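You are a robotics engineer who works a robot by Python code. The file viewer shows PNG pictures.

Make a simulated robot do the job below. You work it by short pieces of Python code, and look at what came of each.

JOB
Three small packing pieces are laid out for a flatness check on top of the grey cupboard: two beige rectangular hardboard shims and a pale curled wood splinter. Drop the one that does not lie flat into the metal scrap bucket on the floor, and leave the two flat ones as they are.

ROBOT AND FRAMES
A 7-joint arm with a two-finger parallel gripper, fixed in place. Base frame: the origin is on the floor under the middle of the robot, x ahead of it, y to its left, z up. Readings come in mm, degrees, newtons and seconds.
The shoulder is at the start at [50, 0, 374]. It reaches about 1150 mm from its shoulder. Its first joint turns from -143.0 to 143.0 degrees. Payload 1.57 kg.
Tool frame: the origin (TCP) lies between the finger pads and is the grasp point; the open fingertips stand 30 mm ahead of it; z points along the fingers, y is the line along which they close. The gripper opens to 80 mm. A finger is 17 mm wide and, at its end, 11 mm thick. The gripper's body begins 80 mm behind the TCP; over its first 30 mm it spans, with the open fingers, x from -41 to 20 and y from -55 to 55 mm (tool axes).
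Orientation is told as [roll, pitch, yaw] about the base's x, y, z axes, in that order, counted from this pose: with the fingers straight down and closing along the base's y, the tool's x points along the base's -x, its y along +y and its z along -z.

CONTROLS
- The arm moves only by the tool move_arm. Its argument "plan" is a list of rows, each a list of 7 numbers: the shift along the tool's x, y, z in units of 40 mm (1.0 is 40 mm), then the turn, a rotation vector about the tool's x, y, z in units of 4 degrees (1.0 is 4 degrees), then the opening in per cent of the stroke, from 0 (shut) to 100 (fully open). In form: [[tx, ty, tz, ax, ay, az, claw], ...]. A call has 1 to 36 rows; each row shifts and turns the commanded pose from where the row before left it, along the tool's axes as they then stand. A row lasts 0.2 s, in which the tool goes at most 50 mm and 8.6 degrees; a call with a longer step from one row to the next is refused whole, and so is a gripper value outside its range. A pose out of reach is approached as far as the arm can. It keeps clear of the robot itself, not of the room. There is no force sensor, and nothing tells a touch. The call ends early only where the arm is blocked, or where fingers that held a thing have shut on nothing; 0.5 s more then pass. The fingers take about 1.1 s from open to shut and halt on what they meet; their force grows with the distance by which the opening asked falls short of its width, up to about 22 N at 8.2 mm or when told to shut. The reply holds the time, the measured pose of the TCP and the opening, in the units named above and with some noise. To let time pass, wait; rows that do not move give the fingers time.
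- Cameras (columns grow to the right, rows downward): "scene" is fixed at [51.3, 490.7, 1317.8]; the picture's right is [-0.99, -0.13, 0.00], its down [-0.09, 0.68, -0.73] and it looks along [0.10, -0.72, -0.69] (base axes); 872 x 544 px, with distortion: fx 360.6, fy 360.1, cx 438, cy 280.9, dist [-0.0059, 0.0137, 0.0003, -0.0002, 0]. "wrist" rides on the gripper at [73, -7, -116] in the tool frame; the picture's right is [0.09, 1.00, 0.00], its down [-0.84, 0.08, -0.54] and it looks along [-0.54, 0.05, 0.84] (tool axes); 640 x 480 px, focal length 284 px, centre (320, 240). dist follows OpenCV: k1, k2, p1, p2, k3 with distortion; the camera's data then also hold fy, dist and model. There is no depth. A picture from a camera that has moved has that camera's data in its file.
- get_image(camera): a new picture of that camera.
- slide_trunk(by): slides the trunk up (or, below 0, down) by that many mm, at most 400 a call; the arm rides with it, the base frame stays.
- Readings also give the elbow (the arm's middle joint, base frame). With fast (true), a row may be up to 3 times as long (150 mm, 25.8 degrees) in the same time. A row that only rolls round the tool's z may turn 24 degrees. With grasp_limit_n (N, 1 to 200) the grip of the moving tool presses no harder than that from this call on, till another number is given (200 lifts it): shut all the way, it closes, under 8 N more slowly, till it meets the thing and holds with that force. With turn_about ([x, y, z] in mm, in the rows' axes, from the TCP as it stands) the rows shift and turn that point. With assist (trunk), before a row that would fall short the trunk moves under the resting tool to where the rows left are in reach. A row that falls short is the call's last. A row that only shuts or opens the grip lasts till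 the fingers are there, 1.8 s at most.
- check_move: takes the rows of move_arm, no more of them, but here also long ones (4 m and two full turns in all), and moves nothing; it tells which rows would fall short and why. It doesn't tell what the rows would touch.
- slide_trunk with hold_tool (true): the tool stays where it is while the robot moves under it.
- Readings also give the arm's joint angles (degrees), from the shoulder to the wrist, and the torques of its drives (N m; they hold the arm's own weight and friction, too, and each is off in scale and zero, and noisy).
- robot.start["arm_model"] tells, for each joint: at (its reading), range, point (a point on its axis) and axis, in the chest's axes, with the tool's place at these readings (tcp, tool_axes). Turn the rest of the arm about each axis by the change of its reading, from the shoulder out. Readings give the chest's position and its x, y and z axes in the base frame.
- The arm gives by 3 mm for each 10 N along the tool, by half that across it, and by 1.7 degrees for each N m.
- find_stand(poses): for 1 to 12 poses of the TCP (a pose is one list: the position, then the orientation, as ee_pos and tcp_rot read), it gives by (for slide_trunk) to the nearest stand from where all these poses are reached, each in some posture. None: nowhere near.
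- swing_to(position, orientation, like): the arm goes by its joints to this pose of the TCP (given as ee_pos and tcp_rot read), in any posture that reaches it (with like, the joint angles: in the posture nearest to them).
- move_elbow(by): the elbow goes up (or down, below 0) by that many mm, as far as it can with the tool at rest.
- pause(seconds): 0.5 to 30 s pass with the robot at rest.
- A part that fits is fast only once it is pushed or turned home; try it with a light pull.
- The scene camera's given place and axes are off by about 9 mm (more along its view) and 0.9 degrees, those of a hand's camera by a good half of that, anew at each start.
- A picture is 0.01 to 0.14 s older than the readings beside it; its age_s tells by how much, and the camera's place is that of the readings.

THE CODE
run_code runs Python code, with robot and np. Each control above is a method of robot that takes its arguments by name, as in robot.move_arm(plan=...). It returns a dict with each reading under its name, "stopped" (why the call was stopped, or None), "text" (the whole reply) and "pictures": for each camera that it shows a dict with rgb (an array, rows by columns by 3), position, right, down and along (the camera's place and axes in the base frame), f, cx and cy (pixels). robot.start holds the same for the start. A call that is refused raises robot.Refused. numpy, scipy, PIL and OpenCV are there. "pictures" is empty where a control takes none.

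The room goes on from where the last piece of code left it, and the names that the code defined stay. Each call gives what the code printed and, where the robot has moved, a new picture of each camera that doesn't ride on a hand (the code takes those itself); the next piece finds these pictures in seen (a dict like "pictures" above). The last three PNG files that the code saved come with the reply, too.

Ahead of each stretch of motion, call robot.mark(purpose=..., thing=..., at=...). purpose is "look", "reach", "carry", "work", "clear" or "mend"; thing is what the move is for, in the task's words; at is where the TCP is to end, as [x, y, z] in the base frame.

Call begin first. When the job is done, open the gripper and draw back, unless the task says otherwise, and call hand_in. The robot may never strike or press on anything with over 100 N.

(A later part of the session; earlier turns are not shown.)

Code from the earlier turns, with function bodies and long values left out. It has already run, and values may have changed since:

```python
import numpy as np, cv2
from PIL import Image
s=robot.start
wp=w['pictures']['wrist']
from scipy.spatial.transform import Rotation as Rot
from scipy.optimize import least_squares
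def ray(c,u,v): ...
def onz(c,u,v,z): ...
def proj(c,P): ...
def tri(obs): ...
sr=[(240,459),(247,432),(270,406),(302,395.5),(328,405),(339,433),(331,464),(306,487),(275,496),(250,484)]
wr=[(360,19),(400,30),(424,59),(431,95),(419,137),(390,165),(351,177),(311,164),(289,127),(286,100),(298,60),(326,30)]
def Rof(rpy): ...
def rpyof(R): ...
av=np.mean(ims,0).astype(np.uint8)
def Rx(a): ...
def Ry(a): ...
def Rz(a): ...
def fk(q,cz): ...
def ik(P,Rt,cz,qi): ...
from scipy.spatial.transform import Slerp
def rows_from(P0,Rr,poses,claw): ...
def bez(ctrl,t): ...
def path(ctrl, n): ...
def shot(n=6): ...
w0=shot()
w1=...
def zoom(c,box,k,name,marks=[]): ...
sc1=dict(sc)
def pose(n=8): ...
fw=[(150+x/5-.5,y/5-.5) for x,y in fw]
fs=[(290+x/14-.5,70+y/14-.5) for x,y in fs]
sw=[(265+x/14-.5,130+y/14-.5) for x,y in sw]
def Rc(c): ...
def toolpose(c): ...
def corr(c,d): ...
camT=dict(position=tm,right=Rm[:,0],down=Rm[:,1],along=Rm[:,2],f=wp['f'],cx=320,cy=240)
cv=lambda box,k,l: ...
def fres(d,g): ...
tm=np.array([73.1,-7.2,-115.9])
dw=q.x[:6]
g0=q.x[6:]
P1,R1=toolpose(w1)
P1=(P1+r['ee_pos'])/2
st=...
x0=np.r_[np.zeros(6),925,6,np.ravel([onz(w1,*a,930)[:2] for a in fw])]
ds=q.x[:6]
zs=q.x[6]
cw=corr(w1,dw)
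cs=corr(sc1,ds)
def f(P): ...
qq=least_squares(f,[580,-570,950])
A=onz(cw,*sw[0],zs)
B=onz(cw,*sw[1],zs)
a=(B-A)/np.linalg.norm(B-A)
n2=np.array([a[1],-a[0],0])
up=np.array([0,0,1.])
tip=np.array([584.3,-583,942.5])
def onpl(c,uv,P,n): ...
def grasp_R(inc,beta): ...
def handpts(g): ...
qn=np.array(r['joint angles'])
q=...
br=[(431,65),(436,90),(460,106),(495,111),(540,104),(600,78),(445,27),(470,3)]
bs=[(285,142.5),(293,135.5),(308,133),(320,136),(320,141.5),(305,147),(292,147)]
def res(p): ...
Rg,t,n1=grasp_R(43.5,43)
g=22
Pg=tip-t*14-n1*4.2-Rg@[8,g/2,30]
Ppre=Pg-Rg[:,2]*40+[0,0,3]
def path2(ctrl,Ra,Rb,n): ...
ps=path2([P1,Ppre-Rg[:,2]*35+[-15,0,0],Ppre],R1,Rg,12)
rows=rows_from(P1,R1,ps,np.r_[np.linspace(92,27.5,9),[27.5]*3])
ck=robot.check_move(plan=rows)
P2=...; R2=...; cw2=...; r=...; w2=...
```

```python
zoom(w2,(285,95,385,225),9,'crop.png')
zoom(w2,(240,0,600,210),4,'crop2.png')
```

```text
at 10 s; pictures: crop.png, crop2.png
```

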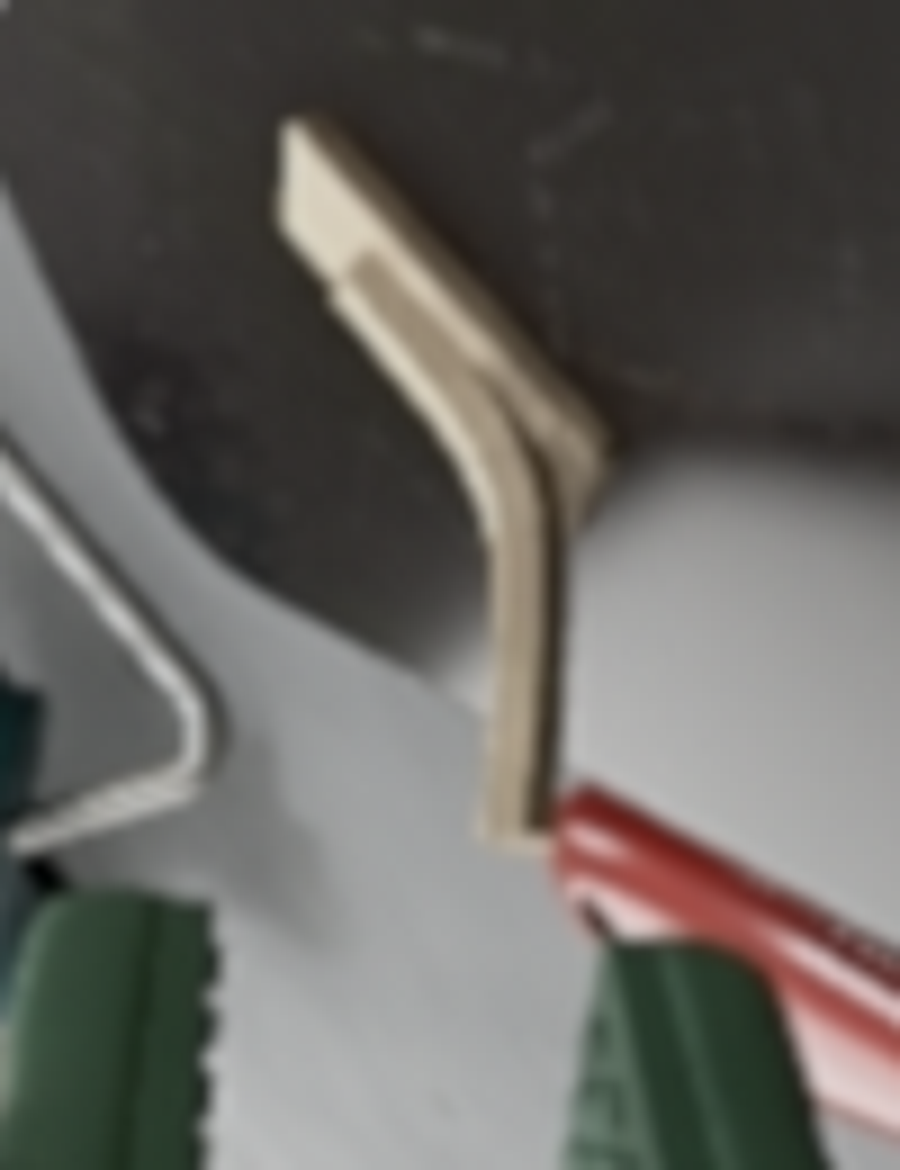

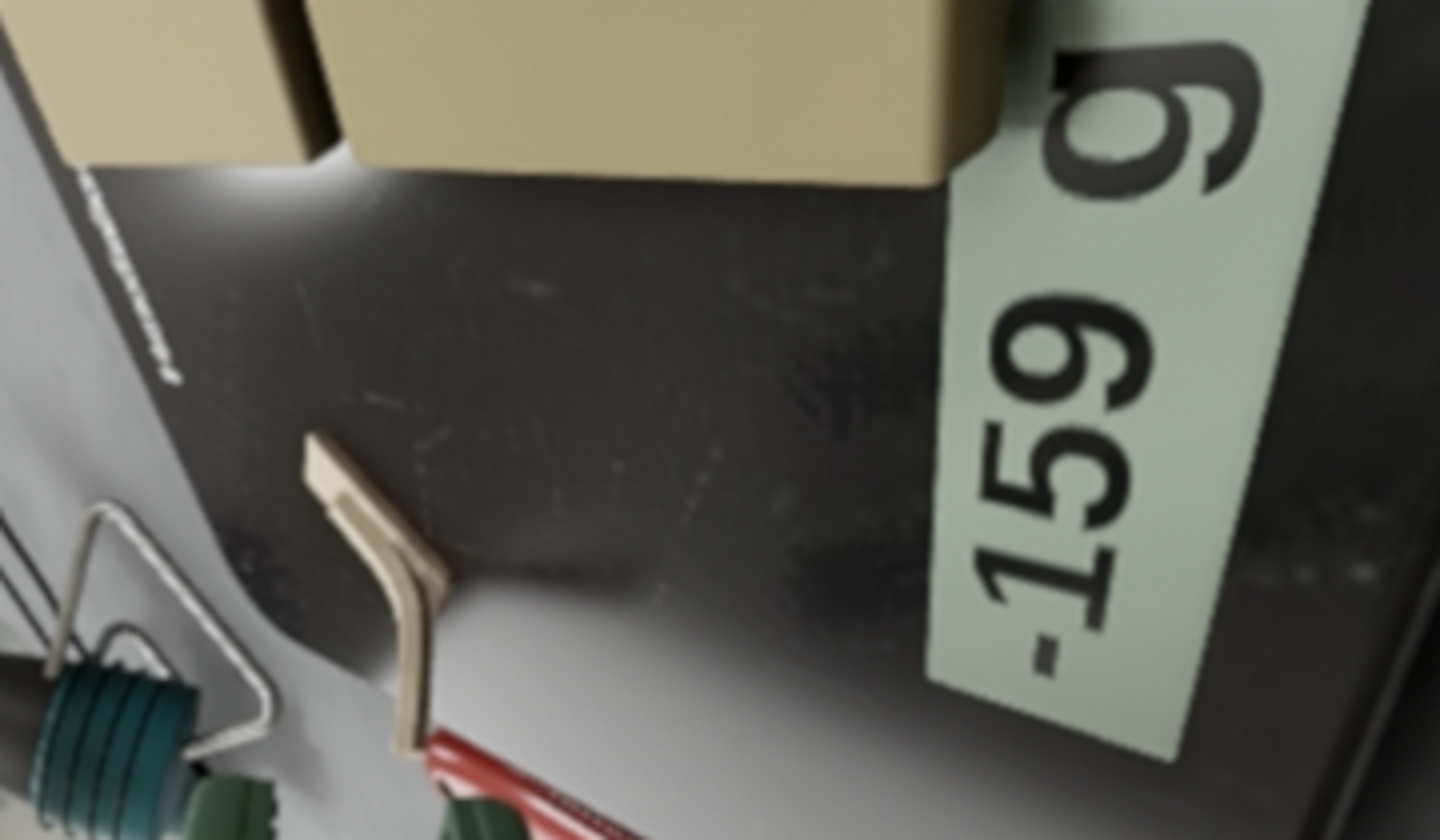

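```python
u1=np.r_[cv((150,0),5,[(1213,569),(1089,630),(889,508),(594,683),(567,697),(1119,582),(530,865)]),cv((265,130),14,[(200,438),(245,528),(645,425),(345,540),(853,755)])]
u2=np.r_[cv((240,0),4,[(1175,764),(926,677),(935,187),(357,165),(308,164),(1046,657),(175,382)]),cv((285,95),9,[(288,120),(277,228),(618,435),(330,297),(515,842)])]
for x,y in zip(u1,u2): print(*tri([(cw,*x),(cw2,*y)]))
def res(x):
    c1=corr(cw,x[:6]);Pp=x[6:].reshape(-1,3)
    wt=np.array([2]*6+[.7]+[1.3]*4+[.8])[:,None]
    return np.r_[((proj(c1,Pp)-u1)*wt).ravel(),((proj(cw2,Pp)-u2)*wt).ravel(),x[:3]/1.3,x[3:6]/.3,(Pp[[1,5,6,9],2]-Pp[0,2])/.5,(Pp[[3,4],2]-Pp[2,2])/.4,(Pp[7,2]-Pp[8,2])/.3]
x0=np.r_[np.zeros(6),np.ravel([tri([(cw,*x),(cw2,*y)])[0] for x,y in zip(u1,u2)])]
q=least_squares(res,x0);Pp=q.x[6:].reshape(-1,3);print(q.x[:6],Pp,q.fun,sep='\n')
print(np.sqrt(np.diag(np.linalg.inv(q.jac.T@q.jac)))[-6:])
print('tip in tool',R2.T@(Pp[-1]-P2),'wanted at grasp',Rg.T@(tip-Pg))
print('finger check',proj(corr(camT,dw),[[7.9,-11.2,30],[7.9,11.2,30]]),cv((285,95),9,[(212,905),(610,940)]))
```

```text
[ 558.4 -485.6  916.5] [array([0.3, 0.3]), array([ 0.1, -0.8])]
[ 560.6 -511.7  915. ] [array([-0.2, -0.1]), array([0.1, 0.5])]
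[ 507.7 -506.3  923.6] [array([-0.2,  0.1]), array([0.5, 0.2])]
[ 507.4 -580.2  922.9] [array([ 0.1, -0.2]), array([-0.4,  0.2])]
[ 506.7 -588.1  923.7] [array([-0.1,  0.4]), array([ 0.7, -0.5])]
[ 551.3 -498.4  916.6] [array([0.1, 0. ]), array([-0. , -0.2])]
[ 547.5 -669.4  920.2] [array([-0. , -0.1]), array([-0.1,  0.1])]
[ 551.5 -627.2  917. ] [array([-0. ,  0.7]), array([ 0.9, -0.8])]
[ 562.6 -636.2  917.6] [array([0. , 0.2]), array([ 0.2, -0.3])]
[ 569.  -592.9  918.8] [array([-0.,  0.]), array([ 0., -0.])]
[ 562.7 -621.9  922.4] [array([0., 0.]), array([ 0., -0.])]
[ 591.1 -590.6  939.1] [array([0. , 0.1]), array([ 0. , -0.1])]
[-0.1 -0.   0.  -0.1 -0.   0.1]
[[ 557.4 -485.   917.8]
 [ 557.7 -509.7  917.7]
 [ 507.6 -506.2  923.8]
 [ 506.9 -578.8  923.8]
 [ 506.8 -588.5  923.8]
 [ 550.2 -497.7  917.8]
 [ 549.8 -675.3  917.8]
 [ 552.2 -628.3  916.9]
 [ 563.7 -638.   916.9]
 [ 570.3 -594.8  917.8]
 [ 563.2 -622.9  922. ]
 [ 595.6 -595.8  936.8]]
[ 0.7  0.6 -1.  -0.  -0.5 -0.4  1.  -1.  -0.3  0.8  0.2 -0.1 -0.4 -0.3
 -0.   1.  -0.1  0.1 -0.1 -0.4  0.  -0.3 -0.  -0.  -0.  -0.4  0.3  0.4
  0.1  0.2 -0.8  0.   0.4 -0.2 -0.1 -0.1  0.1  0.2  0.5 -0.4  0.1 -0.
 -0.1  0.2 -0.1  0.1 -0.   0.  -0.  -0.   0.  -0.3 -0.1  0.2 -0.1  0.1
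  0.   0.  -0.2 -0.  -0. ]
[ 4.6  7.9  3.9 19.8 22.5 10.7]
tip in tool [-5.8 11.2 77.7] wanted at grasp [-2.2  6.8 20.5]
finger check [[309.7 194.6]
 [350.8 198. ]] [[308.1 195.1]
 [352.3 198.9]]
at 10 s; pictures: none, as the robot has not moved
```

```python
zs=917.8
c9=lambda l:cv((285,95),9,l)
A2,B2=[onz(cw2,*uv,zs) for uv in c9([(312,105),(622,432)])]
print('front bottom',A2,B2)
a_=(B2-A2)/np.linalg.norm(B2-A2);n_=np.array([a_[1],-a_[0],0]);print(np.degrees(np.arctan2(a_[1],a_[0])),np.degrees(np.arctan2(a[1],a[0])))
ft=onpl(cw2,c9([(287,122)])[0],A2,n_);bt=onz(cw2,*c9([(277,228)])[0],ft[2]);print('thick',ft[2]-zs,'width',(bt-ft)@n_,(bt-ft)@a_)
for off in(2,3.5,5):
    print(off)
    for nm,uv in(('tip top front',(480,832)),('tip under front',(527,828)),('bend under front',(543,520)),('bend top front',(497,540)),('strip end bottom front',(370,248))):
        p=onpl(cw2,c9([uv])[0],A2+n_*off,n_);print('  ',nm,p,R2.T@(p-P2))
print('up in tool',np.round(R2[2],3).tolist(),P2[2]-zs)
```

```text
front bottom [ 549.6 -622.5  917.8] [ 569.7 -593.9  917.8]
54.93020743293889 52.0471940596766
thick 2.3817980837459345 width 13.524235657660025 -0.9154782841129973
2
   tip top front [ 580.7 -581.7  945.4] [ 2.6  6.3 57.8]
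   tip under front [ 581.8 -580.2  942.6] [ 3.1  9.6 58.1]
   bend under front [ 571.9 -594.3  926. ] [20.1  9.7 75.1]
   bend top front [ 571.3 -595.1  929.6] [18.7  6.4 73.9]
   strip end bottom front [ 557.5 -614.7  921.3] [34.8 -4.2 90.5]
3.5
   tip top front [ 581.7 -582.9  944.9] [ 2.   6.5 59.3]
   tip under front [ 582.8 -581.3  942.1] [ 2.5  9.8 59.6]
   bend under front [ 572.8 -595.6  925.3] [19.7  9.9 76.8]
   bend top front [ 572.3 -596.4  928.9] [18.2  6.6 75.6]
   strip end bottom front [ 558.3 -616.2  920.5] [34.5 -4.1 92.3]
5
   tip top front [ 582.7 -584.1  944.4] [ 1.4  6.6 60.9]
   tip under front [ 583.8 -582.5  941.5] [ 1.9 10.  61.2]
   bend under front [ 573.7 -596.9  924.6] [19.2 10.1 78.5]
   bend top front [ 573.2 -597.7  928.3] [17.8  6.7 77.2]
   strip end bottom front [ 559.1 -617.7  919.8] [34.1 -4.  94.1]
up in tool [-0.508, -0.722, -0.47] 60.67494172680267
at 10 s; pictures: none, as the robot has not moved
```

```python
d=np.array([2.3,4.7,41.0])
Pg=P2+R2@d
ps=path2([P2,P2+R2@[2,4.7,18],Pg],R2,R2,6)
rows=rows_from(P2,R2,ps,20)
ck=robot.check_move(plan=rows);print(ck['text'])
if ck['text'].startswith('every row'):
    robot.mark(purpose='reach',thing='curled wood splinter',at=[round(float(v)) for v in Pg])
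    r=robot.move_arm(plan=rows);print(r['text']);print('aim',Pg)
    w3=shot();P3,R3=toolpose(w3);print(P3,rpyof(R3))
    cw3=corr(w3,dw)
    zoom(w3,(0,0,640,480),2,'wrist.png')
    zoom(w3,(275,110,395,240),9,'crop.png',proj(cw3,[A2,B2,[581.7,-582.9,944.9],[582.8,-581.3,942.1]]))
```

```text
every row is in reach
t: 11.4
ee_pos: [575.9, -568.4, 955.8]
tcp_rot: [-57.2, -30.3, -0.4]
finger_gap: 16.1
joint angles: [40.9, 12.3, -2.9, 7.6, -31.8, 20.5, -16.1]
joint torques: [0.45, -18.93, 0.2, -5.38, -1.09, -0.49, 0.12]
elbow: [330.8, -200.3, 1012.7]
joints allow a turn about the tool's z of: [180.0, -150.0]
trunk travel left (down, up): [-209.0, 1.0]
chest position: [1.7, 0.2, 572.1]
chest axes: [[1.0, 0.0, -0.0017], [0.0, 1.0, 0.0009], [0.0017, -0.0009, 1.0]]
aim [ 575.7 -568.5  954.6]
[ 576.7 -567.3  955.8] [-57.2 -30.5  -0.2]
at 11 s; pictures: scene, wrist.png, crop.png
```

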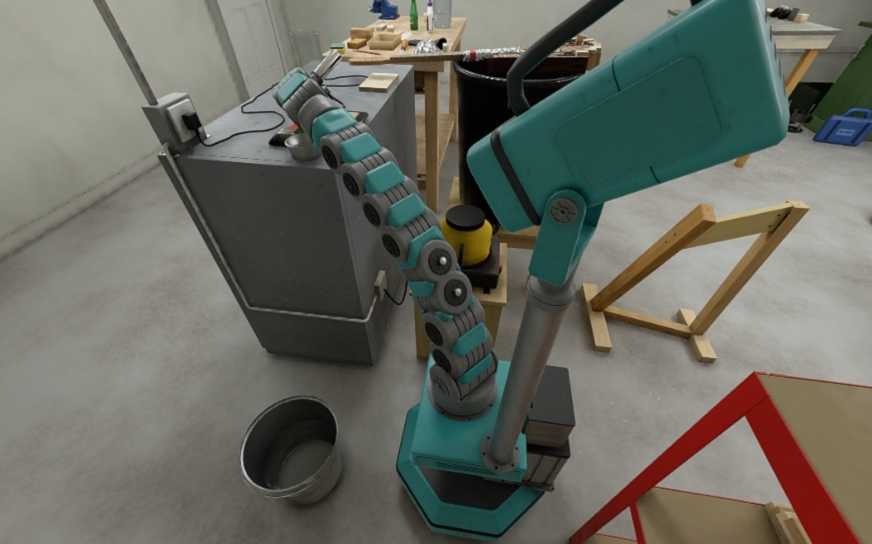

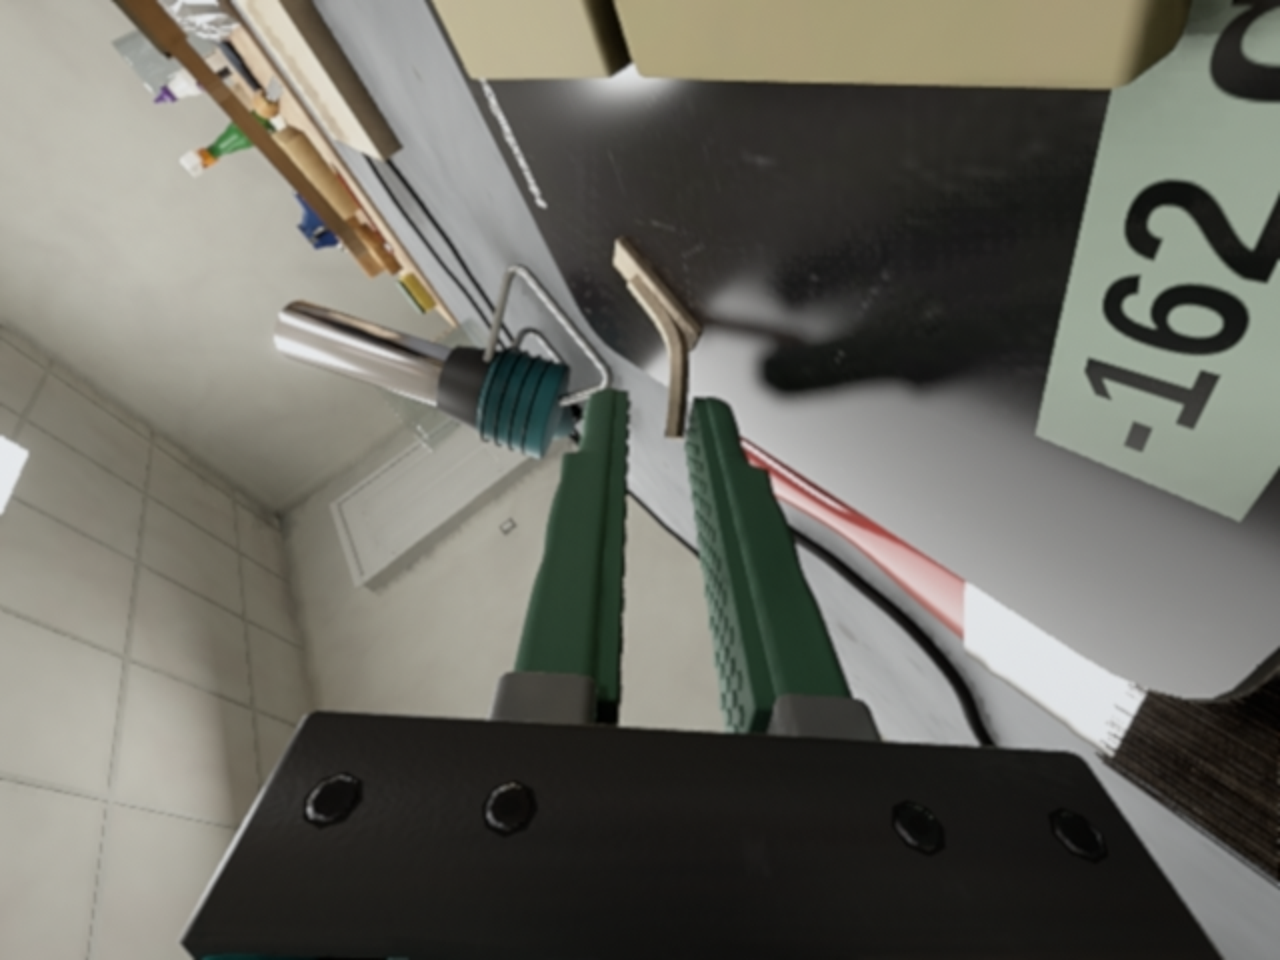

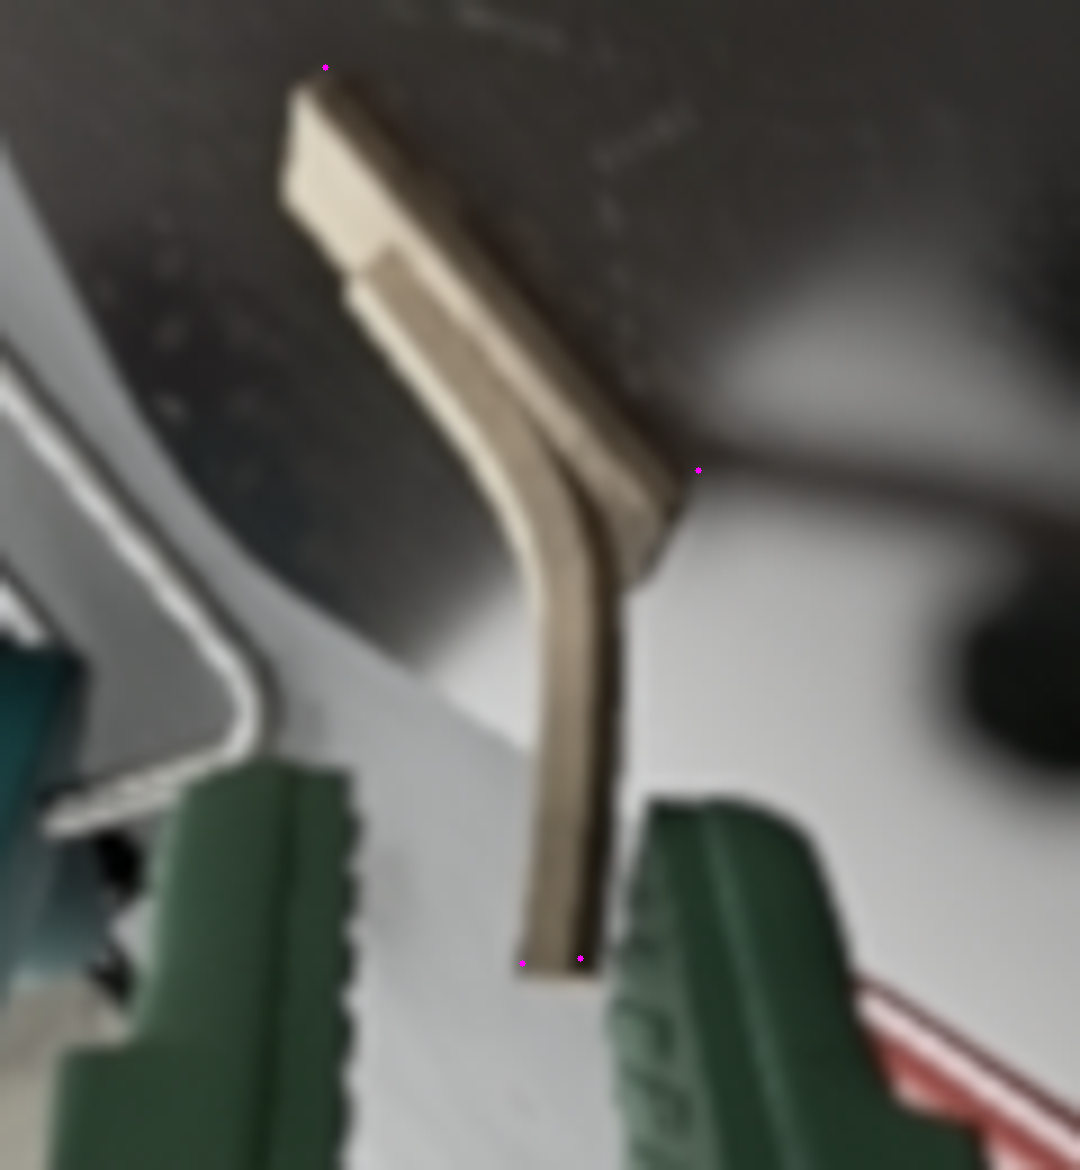

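```python
print('tip in tool',R3.T@(np.array([582.3,-582,943.5])-P3))
robot.mark(purpose='reach',thing='curled wood splinter',at=[round(float(v)) for v in P3])
r=robot.move_arm(plan=[[0,0,0,0,0,0,0]],grasp_limit_n=12);print(r['text'])
w4=shot();zoom(w4,(275,110,395,240),8,'crop.png')
P4,R4=toolpose(w4)
if r['finger_gap']>0.8:
    Pl=P4+[-22,45,45]
    ps=path2([P4,P4+[-3,8,22],Pl],R4,R4,5)
    rows=rows_from(P4,R4,ps,0)
    ck=robot.check_move(plan=rows);print(ck['text'])
    if ck['text'].startswith('every row'):
        robot.mark(purpose='carry',thing='curled wood splinter',at=[round(float(v)) for v in Pl])
        r=robot.move_arm(plan=rows);print(r['text'])
w5=shot();zoom(w5,(0,0,640,480),2,'wrist.png')
```

```text
tip in tool [ 1.4  3.3 19.7]
t: 13.2
ee_pos: [576.1, -568.4, 955.8]
tcp_rot: [-56.9, -30.1, -0.3]
finger_gap: 5.6
joint angles: [40.8, 12.4, -2.9, 7.4, -31.7, 20.7, -16.6]
joint torques: [-0.1, -18.5, 0.12, -4.2, -1.08, -0.69, 0.06]
elbow: [328.5, -201.2, 1014.5]
joints allow a turn about the tool's z of: [180.0, -150.0]
trunk travel left (down, up): [-209.0, 1.0]
chest position: [1.6, 0.2, 572.1]
chest axes: [[1.0, 0.0, -0.0017], [0.0, 1.0, 0.0009], [0.0017, -0.0009, 1.0]]
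every row is in reach
t: 14.6
ee_pos: [553.8, -520.2, 1000.1]
tcp_rot: [-57.0, -30.3, -0.2]
finger_gap: 5.6
joint angles: [39.5, 10.1, -3.5, 8.2, -30.9, 22.0, -17.0]
joint torques: [-0.1, -17.44, 0.5, -3.02, -1.14, -0.81, -0.02]
elbow: [305.2, -162.5, 1043.6]
joints allow a turn about the tool's z of: [190.0, -150.0]
trunk travel left (down, up): [-209.0, 1.0]
chest position: [1.5, 0.4, 572.1]
chest axes: [[1.0, 0.0, -0.0014], [0.0, 1.0, 0.0005], [0.0014, -0.0005, 1.0]]
at 15 s; pictures: scene, crop.png, wrist.png
```

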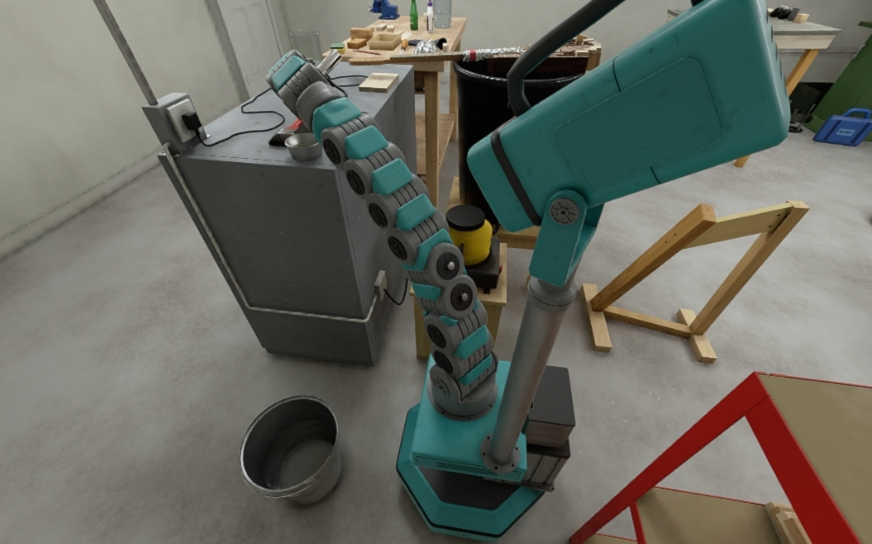

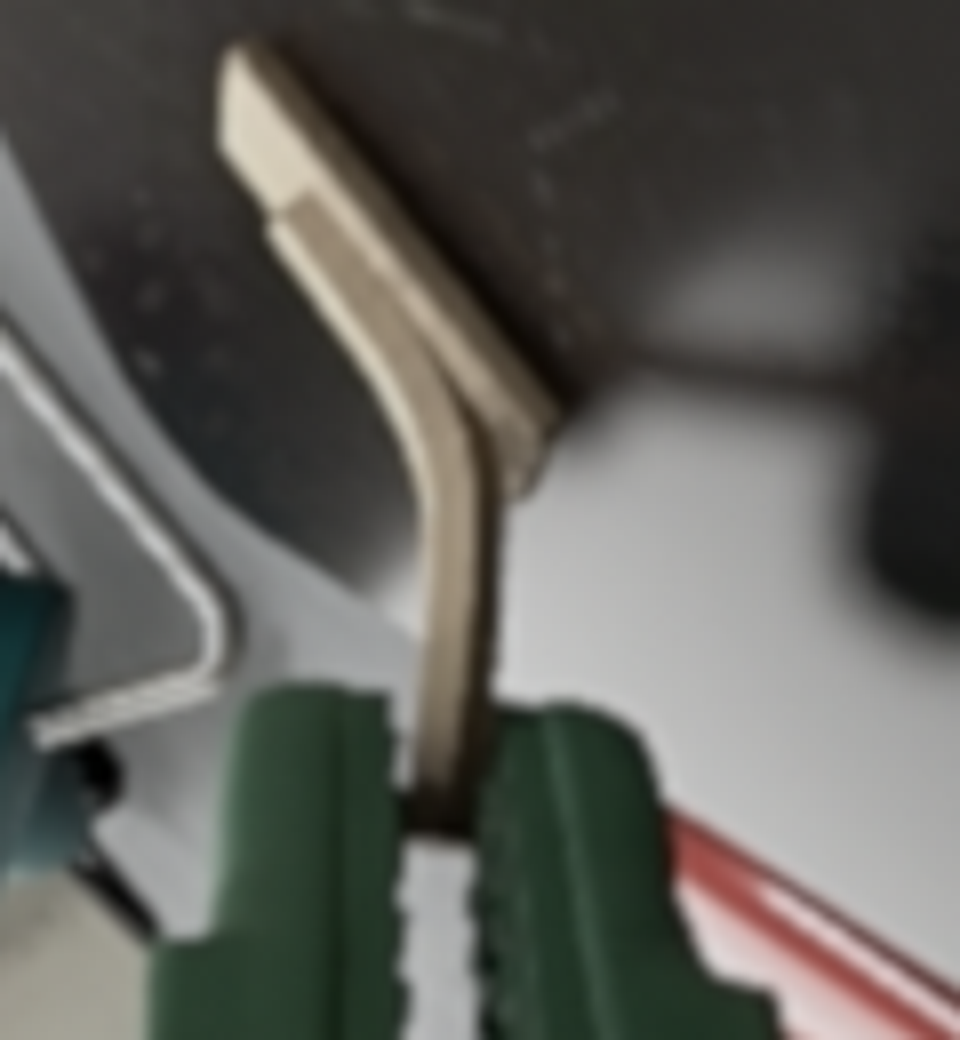

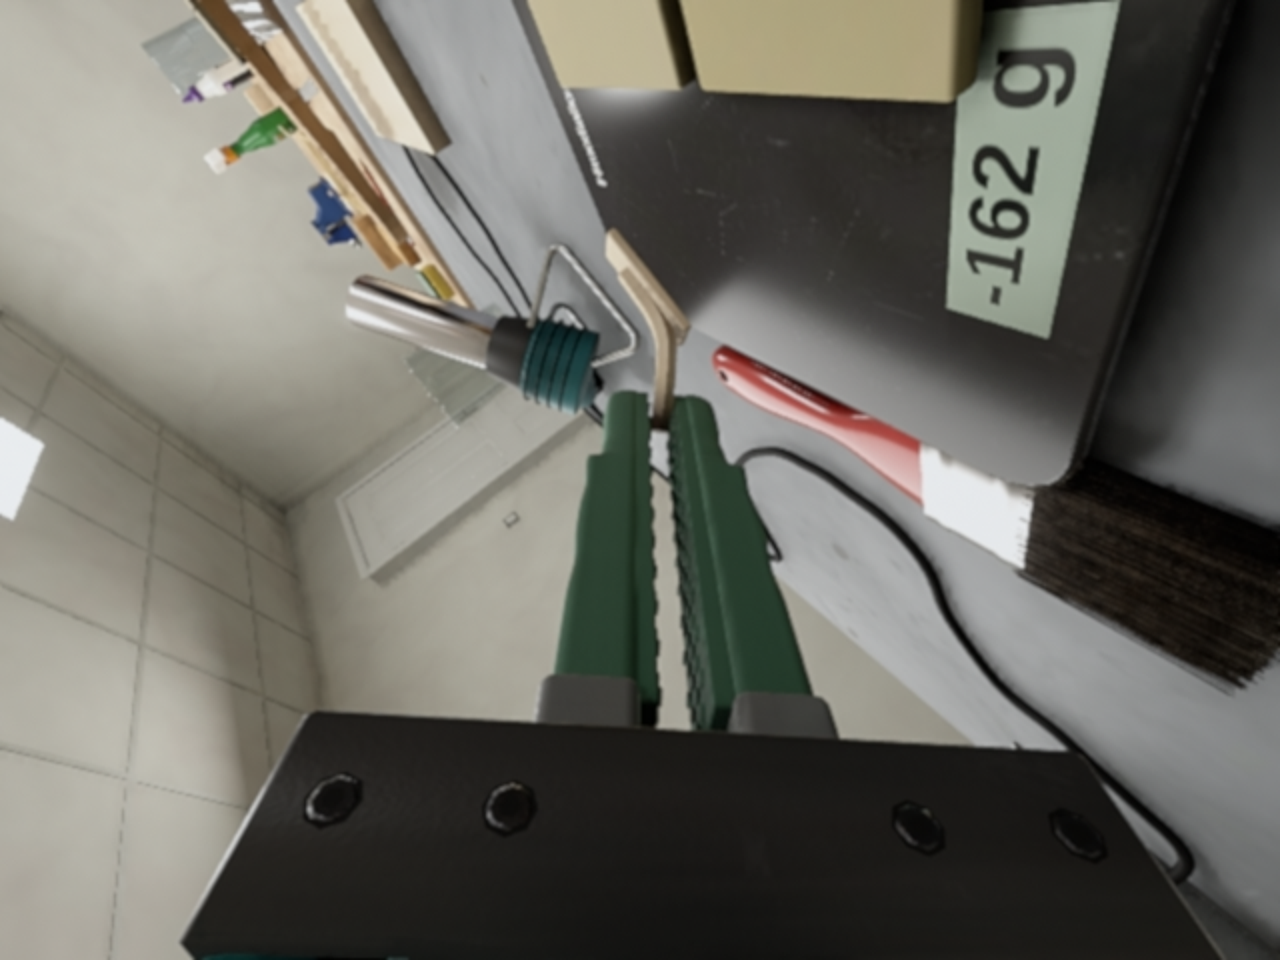

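```python
wr0=[(356,27),(389,37),(409,61),(414,90),(404,128),(379,153),(346,162),(313,151),(294,120),(291,97),(303,61),(328,35)]
def res(p):
    return [np.linalg.norm(onz(c,u,v,p[2])[:2]-p[:2])-p[3] for c,l in((cs,sr),(corr(wp,dw),wr),(corr(w0,dw),wr0)) for u,v in l]
bk=least_squares(res,[535,108,260,138]).x;print('bucket',bk)
P5,R5=toolpose(w5);P5=(P5+r['ee_pos'])/2
Rb=Rof([0,0,0]);Pb=np.array([bk[0]+15,bk[1],bk[2]+35])
ctrl=[P5,[510,-360,1090],[530,-80,1080],[560,100,900],Pb+[0,0,300],Pb]
ps=path2(ctrl,R5,Rb,34)
rows=rows_from(P5,R5,ps,0)
q=np.array(r['joint angles'])
spl=np.array([[40,-12,55],[32,-12,65],[20,8,36],[10,8,46]])
for (p,R),row in zip(ps,rows):
    q,e=ik(p,R,572,q)
    H=p+np.r_[spl,np.concatenate(list(handpts(6).values()))]@R.T
    dc=np.linalg.norm(np.maximum(0,np.c_[420-H[:,0],H[:,1]+315,H[:,2]-940]),axis=1).min()
    print(p,q,round(e,1),'step',round(np.linalg.norm(row[:3])*40),'clear',round(dc))
print(robot.check_move(plan=rows)['text'])
```

```text
bucket [538.3 107.3 252.9 138.7]
[ 551.3 -512.1 1004.4] [ 38.9  10.   -3.5   7.9 -30.4  22.7 -17.8] 0.0 step 10 clear 26
[ 548.5 -500.3 1010.2] [ 38.3   9.8  -3.5   7.7 -29.8  23.5 -18.6] 0.0 step 13 clear 31
[ 545.5 -485.2 1016.8] [ 37.5   9.5  -3.6   7.5 -29.2  24.4 -19.4] 0.0 step 17 clear 37
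[ 542.3 -466.8 1023.7] [ 36.6   9.2  -3.7   7.2 -28.4  25.5 -20.1] 0.0 step 20 clear 43
[ 539.3 -445.1 1030.4] [ 35.6   8.8  -4.    6.9 -27.6  26.8 -20.7] 0.0 step 23 clear 48
[ 536.5 -420.1 1036.5] [ 34.5   8.5  -4.4   6.5 -26.7  28.2 -21.1] 0.0 step 26 clear 53
[ 534.1 -392.1 1041.3] [ 33.2   8.2  -4.9   6.1 -25.8  29.7 -21.2] 0.0 step 29 clear 57
[ 532.4 -361.2 1044.4] [ 31.9   7.9  -5.5   5.7 -24.7  31.2 -20.9] 0.0 step 31 clear 58
[ 531.2 -328.  1045.2] [ 30.5   7.6  -6.2   5.4 -23.5  32.8 -20.2] 0.0 step 33 clear 57
[ 530.7 -292.9 1043.1] [ 28.9   7.3  -7.    5.1 -22.1  34.3 -19. ] 0.0 step 35 clear 54
[ 530.8 -256.5 1037.7] [ 27.1   7.   -7.8   5.  -20.6  35.6 -17.3] 0.0 step 37 clear 48
[ 531.6 -219.4 1028.7] [ 25.2   6.7  -8.6   5.1 -18.7  36.7 -15. ] 0.0 step 38 clear 59
[ 532.9 -182.2 1015.7] [ 23.1   6.3  -9.4   5.5 -16.4  37.5 -12.1] 0.0 step 39 clear 89
[ 534.6 -145.7  998.5] [ 20.7   6.  -10.1   6.2 -13.8  37.9  -8.8] 0.0 step 40 clear 124
[ 536.7 -110.5  977. ] [ 18.3   5.6 -10.8   7.2 -10.9  37.9  -5.2] 0.0 step 41 clear 161
[539.  -77.1 951.1] [ 15.7   5.2 -11.5   8.4  -7.7  37.4  -1.4] 0.0 step 42 clear 197
[541.4 -46.2 921.2] [ 13.2   4.9 -12.1   9.9  -4.5  36.6   2.1] 0.0 step 43 clear 230
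[543.7 -17.9 887.3] [ 10.7   4.6 -12.7  11.6  -1.3  35.3   5.3] 0.0 step 44 clear 260
[545.8   7.2 849.8] [  8.2   4.5 -13.3  13.3   1.8  33.7   8. ] 0.0 step 45 clear 287
[547.8  29.1 809.3] [  5.7   4.5 -13.9  15.1   4.7  31.9  10.1] 0.0 step 46 clear 311
[549.5  47.8 766.3] [  3.2   4.6 -14.3  17.    7.3  29.8  11.6] 0.0 step 47 clear 332
[550.9  63.3 721.5] [  0.8   5.  -14.5  18.7   9.6  27.6  12.6] 0.0 step 47 clear 347
[551.9  75.8 675.5] [ -1.4   5.6 -14.4  20.4  11.5  25.2  13.1] 0.0 step 48 clear 357
[552.7  85.6 629. ] [ -3.4   6.4 -14.   21.9  13.   22.8  13.1] 0.0 step 47 clear 363
[553.2  92.9 582.9] [ -5.1   7.5 -13.4  23.2  14.1  20.4  12.8] 0.0 step 47 clear 368
[553.5  98.3 537.8] [ -6.4   8.6 -12.6  24.3  14.9  18.1  12.2] 0.0 step 45 clear 371
[553.6 101.9 494.4] [ -7.3   9.9 -11.5  25.1  15.3  16.   11.3] 0.0 step 44 clear 372
[553.6 104.4 453.5] [ -7.9  11.3 -10.4  25.6  15.5  14.   10.1] 0.0 step 41 clear 372
[553.5 105.8 415.5] [-8.3 12.7 -9.3 26.  15.4 12.3  8.9] 0.0 step 38 clear 372
[553.5 106.7 381.1] [-8.4 14.1 -8.1 26.1 15.2 10.9  7.6] 0.0 step 34 clear 371
[553.4 107.1 350.8] [-8.5 15.4 -7.1 26.1 14.9  9.7  6.4] 0.0 step 30 clear 370
[553.3 107.2 324.9] [-8.5 16.5 -6.1 26.  14.6  8.8  5.2] 0.0 step 26 clear 369
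[553.3 107.3 303.8] [-8.6 17.4 -5.3 25.8 14.3  8.1  4.2] 0.0 step 21 clear 368
[553.3 107.3 287.9] [-8.6 18.2 -4.7 25.7 14.   7.7  3.3] 0.0 step 16 clear 367
every row is in reach
at 15 s; pictures: scene
```

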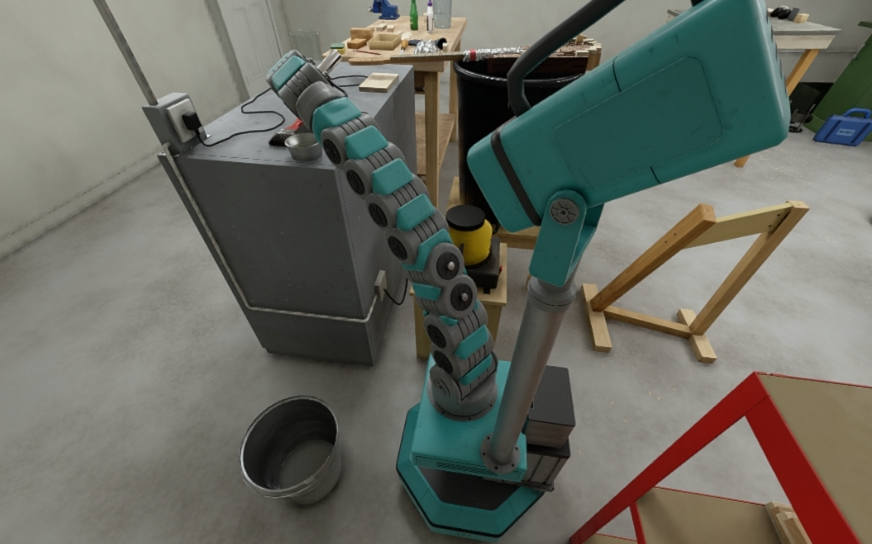

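```python
robot.mark(purpose='carry',thing='curled wood splinter',at=[round(float(v)) for v in Pb])
r=robot.move_arm(plan=rows);print(r['text'],r['stopped'])
w6=shot();zoom(w6,(0,0,640,480),2,'wrist.png')
```

```text
t: 22.3
ee_pos: [553.2, 105.5, 288.2]
tcp_rot: [0.0, 0.2, 0.1]
finger_gap: 5.6
joint angles: [-8.4, 18.1, -4.7, 25.8, 14.3, 7.7, 2.7]
joint torques: [0.31, -18.5, 0.55, -0.81, -0.16, 0.02, 0.1]
elbow: [472.3, 102.2, 769.7]
joints allow a turn about the tool's z of: [190.0, -210.0]
trunk travel left (down, up): [-209.0, 1.0]
chest position: [0.6, -0.3, 574.3]
chest axes: [[1.0, 0.0, -0.0024], [0.0, 1.0, -0.0016], [0.0024, 0.0016, 1.0]] None
at 22 s; pictures: scene, wrist.png
```

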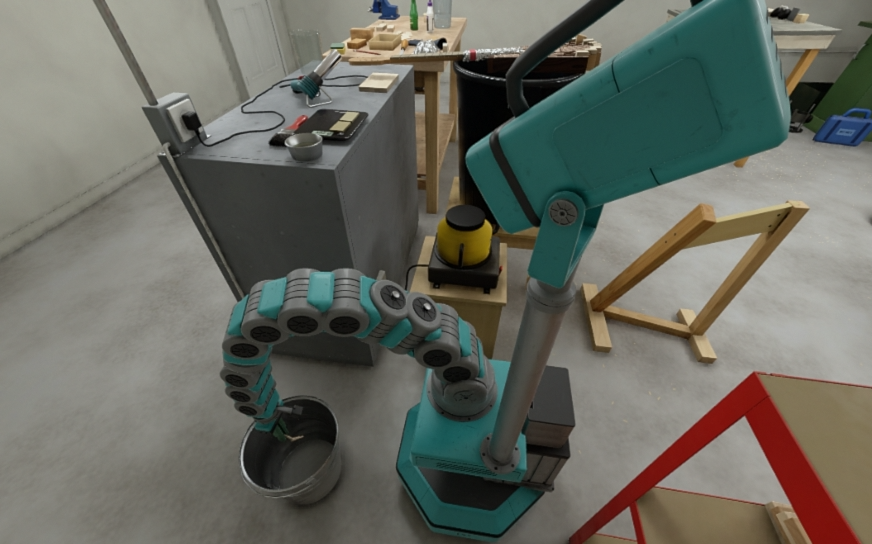

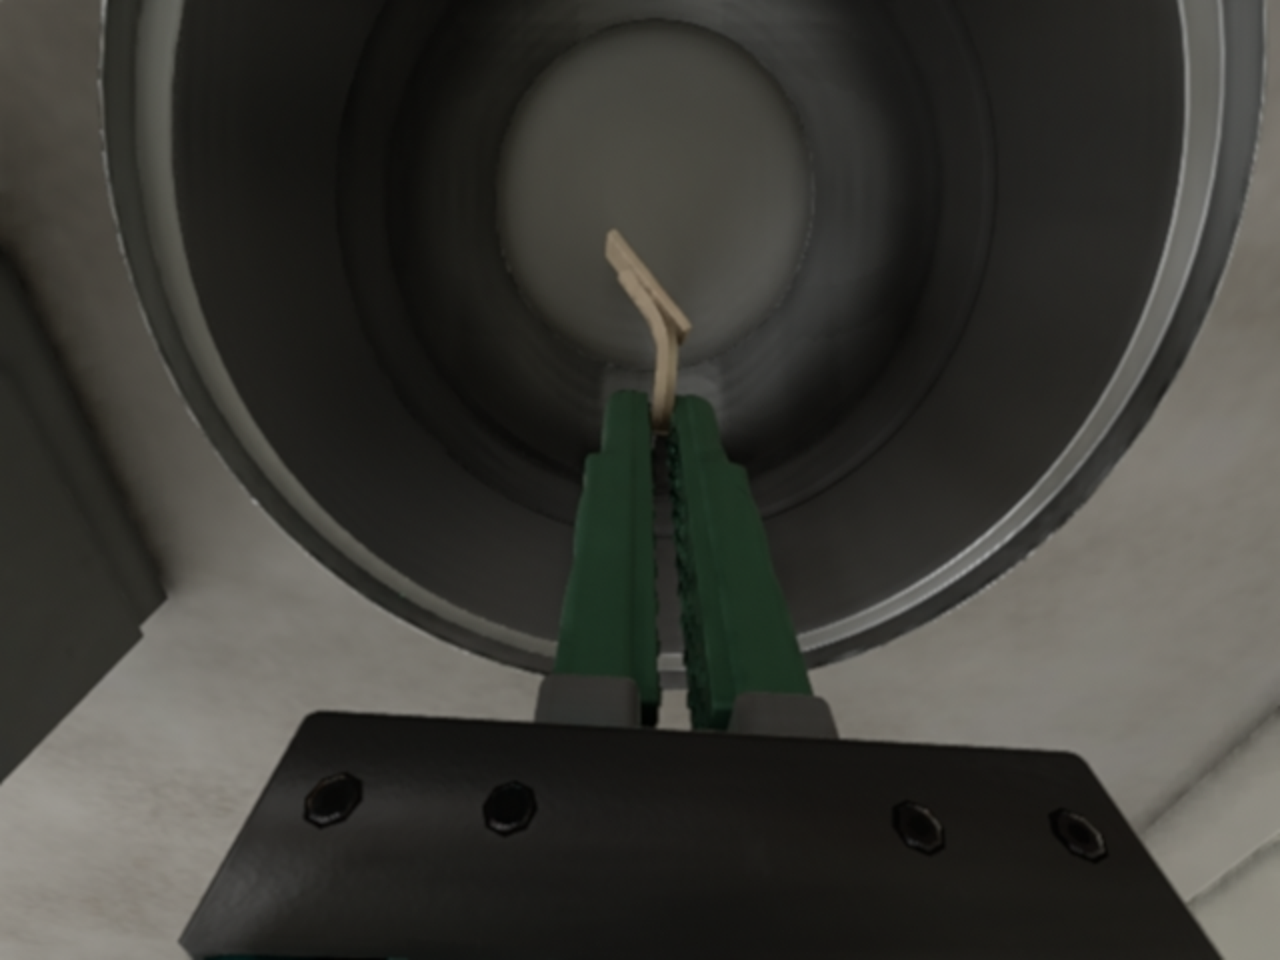

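```python
robot.mark(purpose='clear',thing='curled wood splinter',at=[553,106,468])
rows=[[0,0,0,0,0,0,60]]+[[0,0,-d,0,0,0,100] for d in(.35,.8,1.1,1.1,.8,.35)]
r=robot.move_arm(plan=rows);print(r['text'],r['stopped'])
w7=shot();zoom(w7,(0,0,640,480),2,'wrist.png')
sc2=np.mean([robot.get_image(camera='scene')['pictures']['scene']['rgb'].astype(float) for i in range(8)],0).astype(np.uint8)
b=(260,70,400,175)
Image.fromarray(np.hstack([np.array(Image.fromarray(x).crop(b).resize((840,630),Image.BICUBIC)) for x in(av,sc2)])).save('crop.png')
```

```text
t: 25.2
ee_pos: [555.9, 105.7, 468.7]
tcp_rot: [-0.2, -0.1, 0.0]
finger_gap: 79.9
joint angles: [-7.2, 11.2, -5.9, 25.1, 13.5, 15.4, 4.4]
joint torques: [-0.17, -16.1, 0.93, -2.32, -0.03, -0.04, 0.1]
elbow: [398.9, 93.0, 911.4]
joints allow a turn about the tool's z of: [180.0, -210.0]
trunk travel left (down, up): [-209.0, 1.0]
chest position: [0.3, -0.3, 574.2]
chest axes: [[1.0, 0.0, -0.002], [0.0, 1.0, -0.0016], [0.002, 0.0016, 1.0]] None
at 25 s; pictures: scene, wrist.png, crop.png
```

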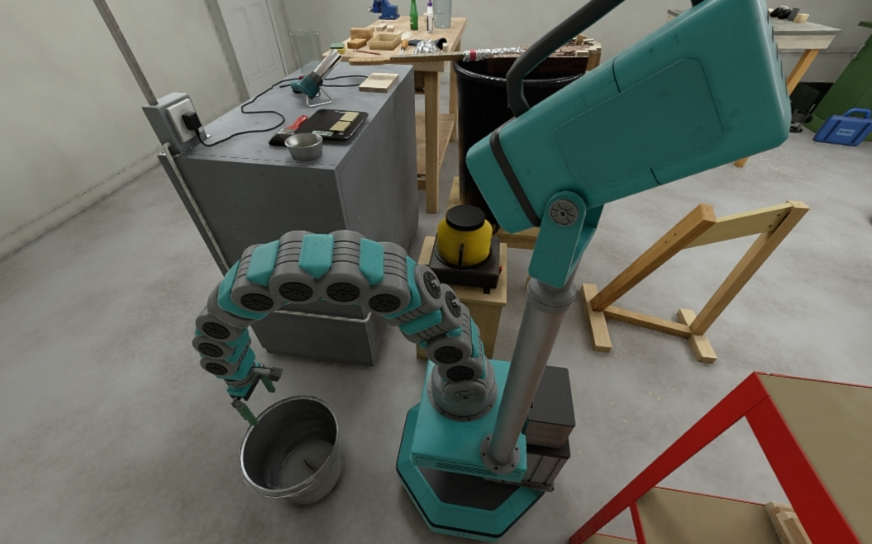

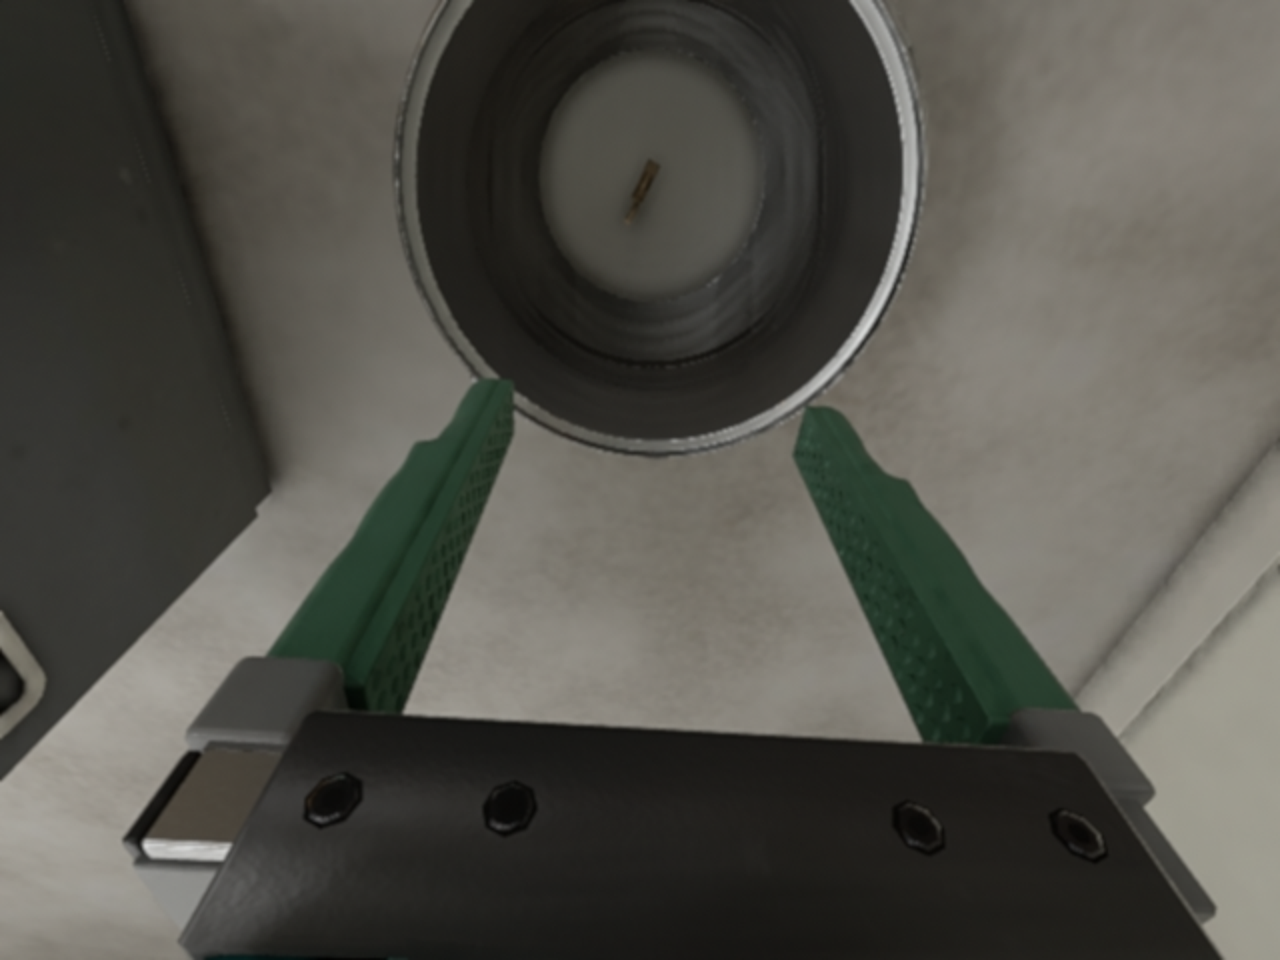

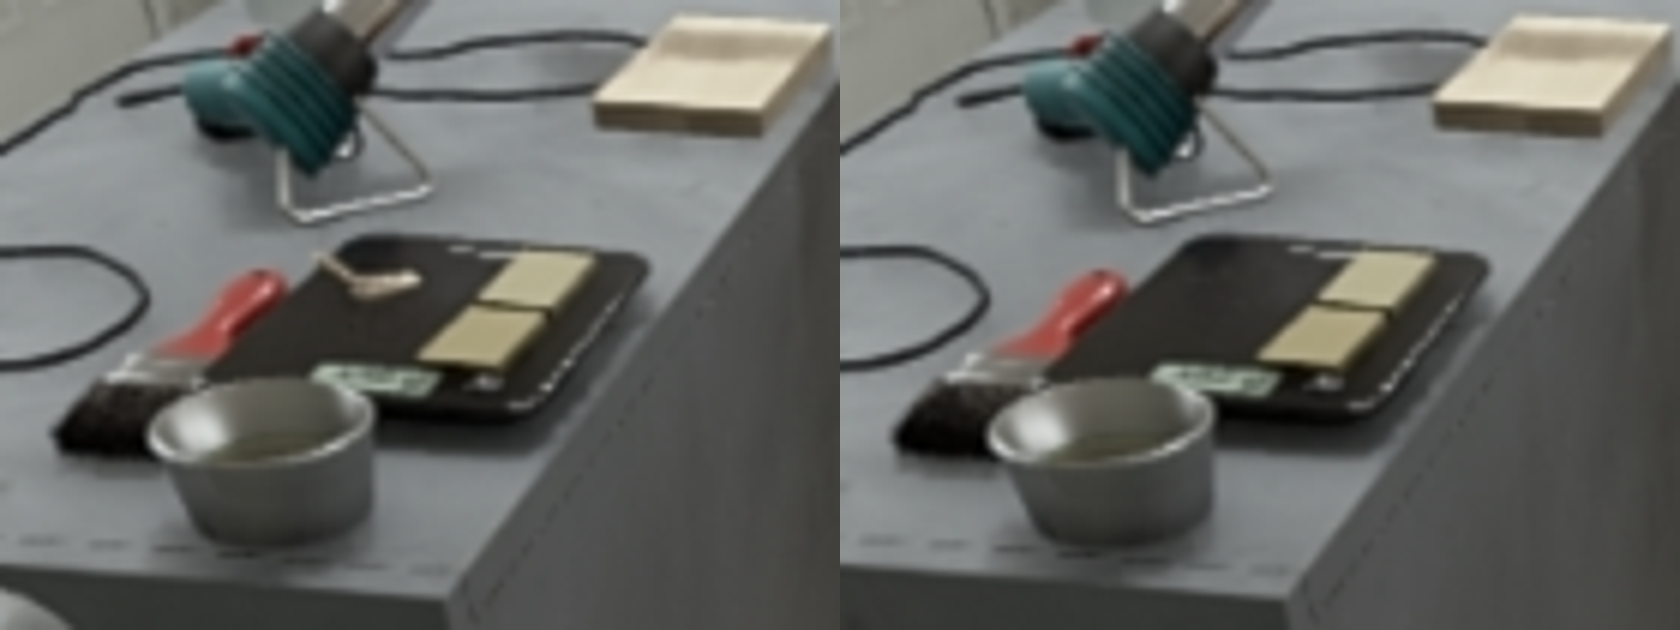

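Request:
hand_in()

```text
Handed in.
```

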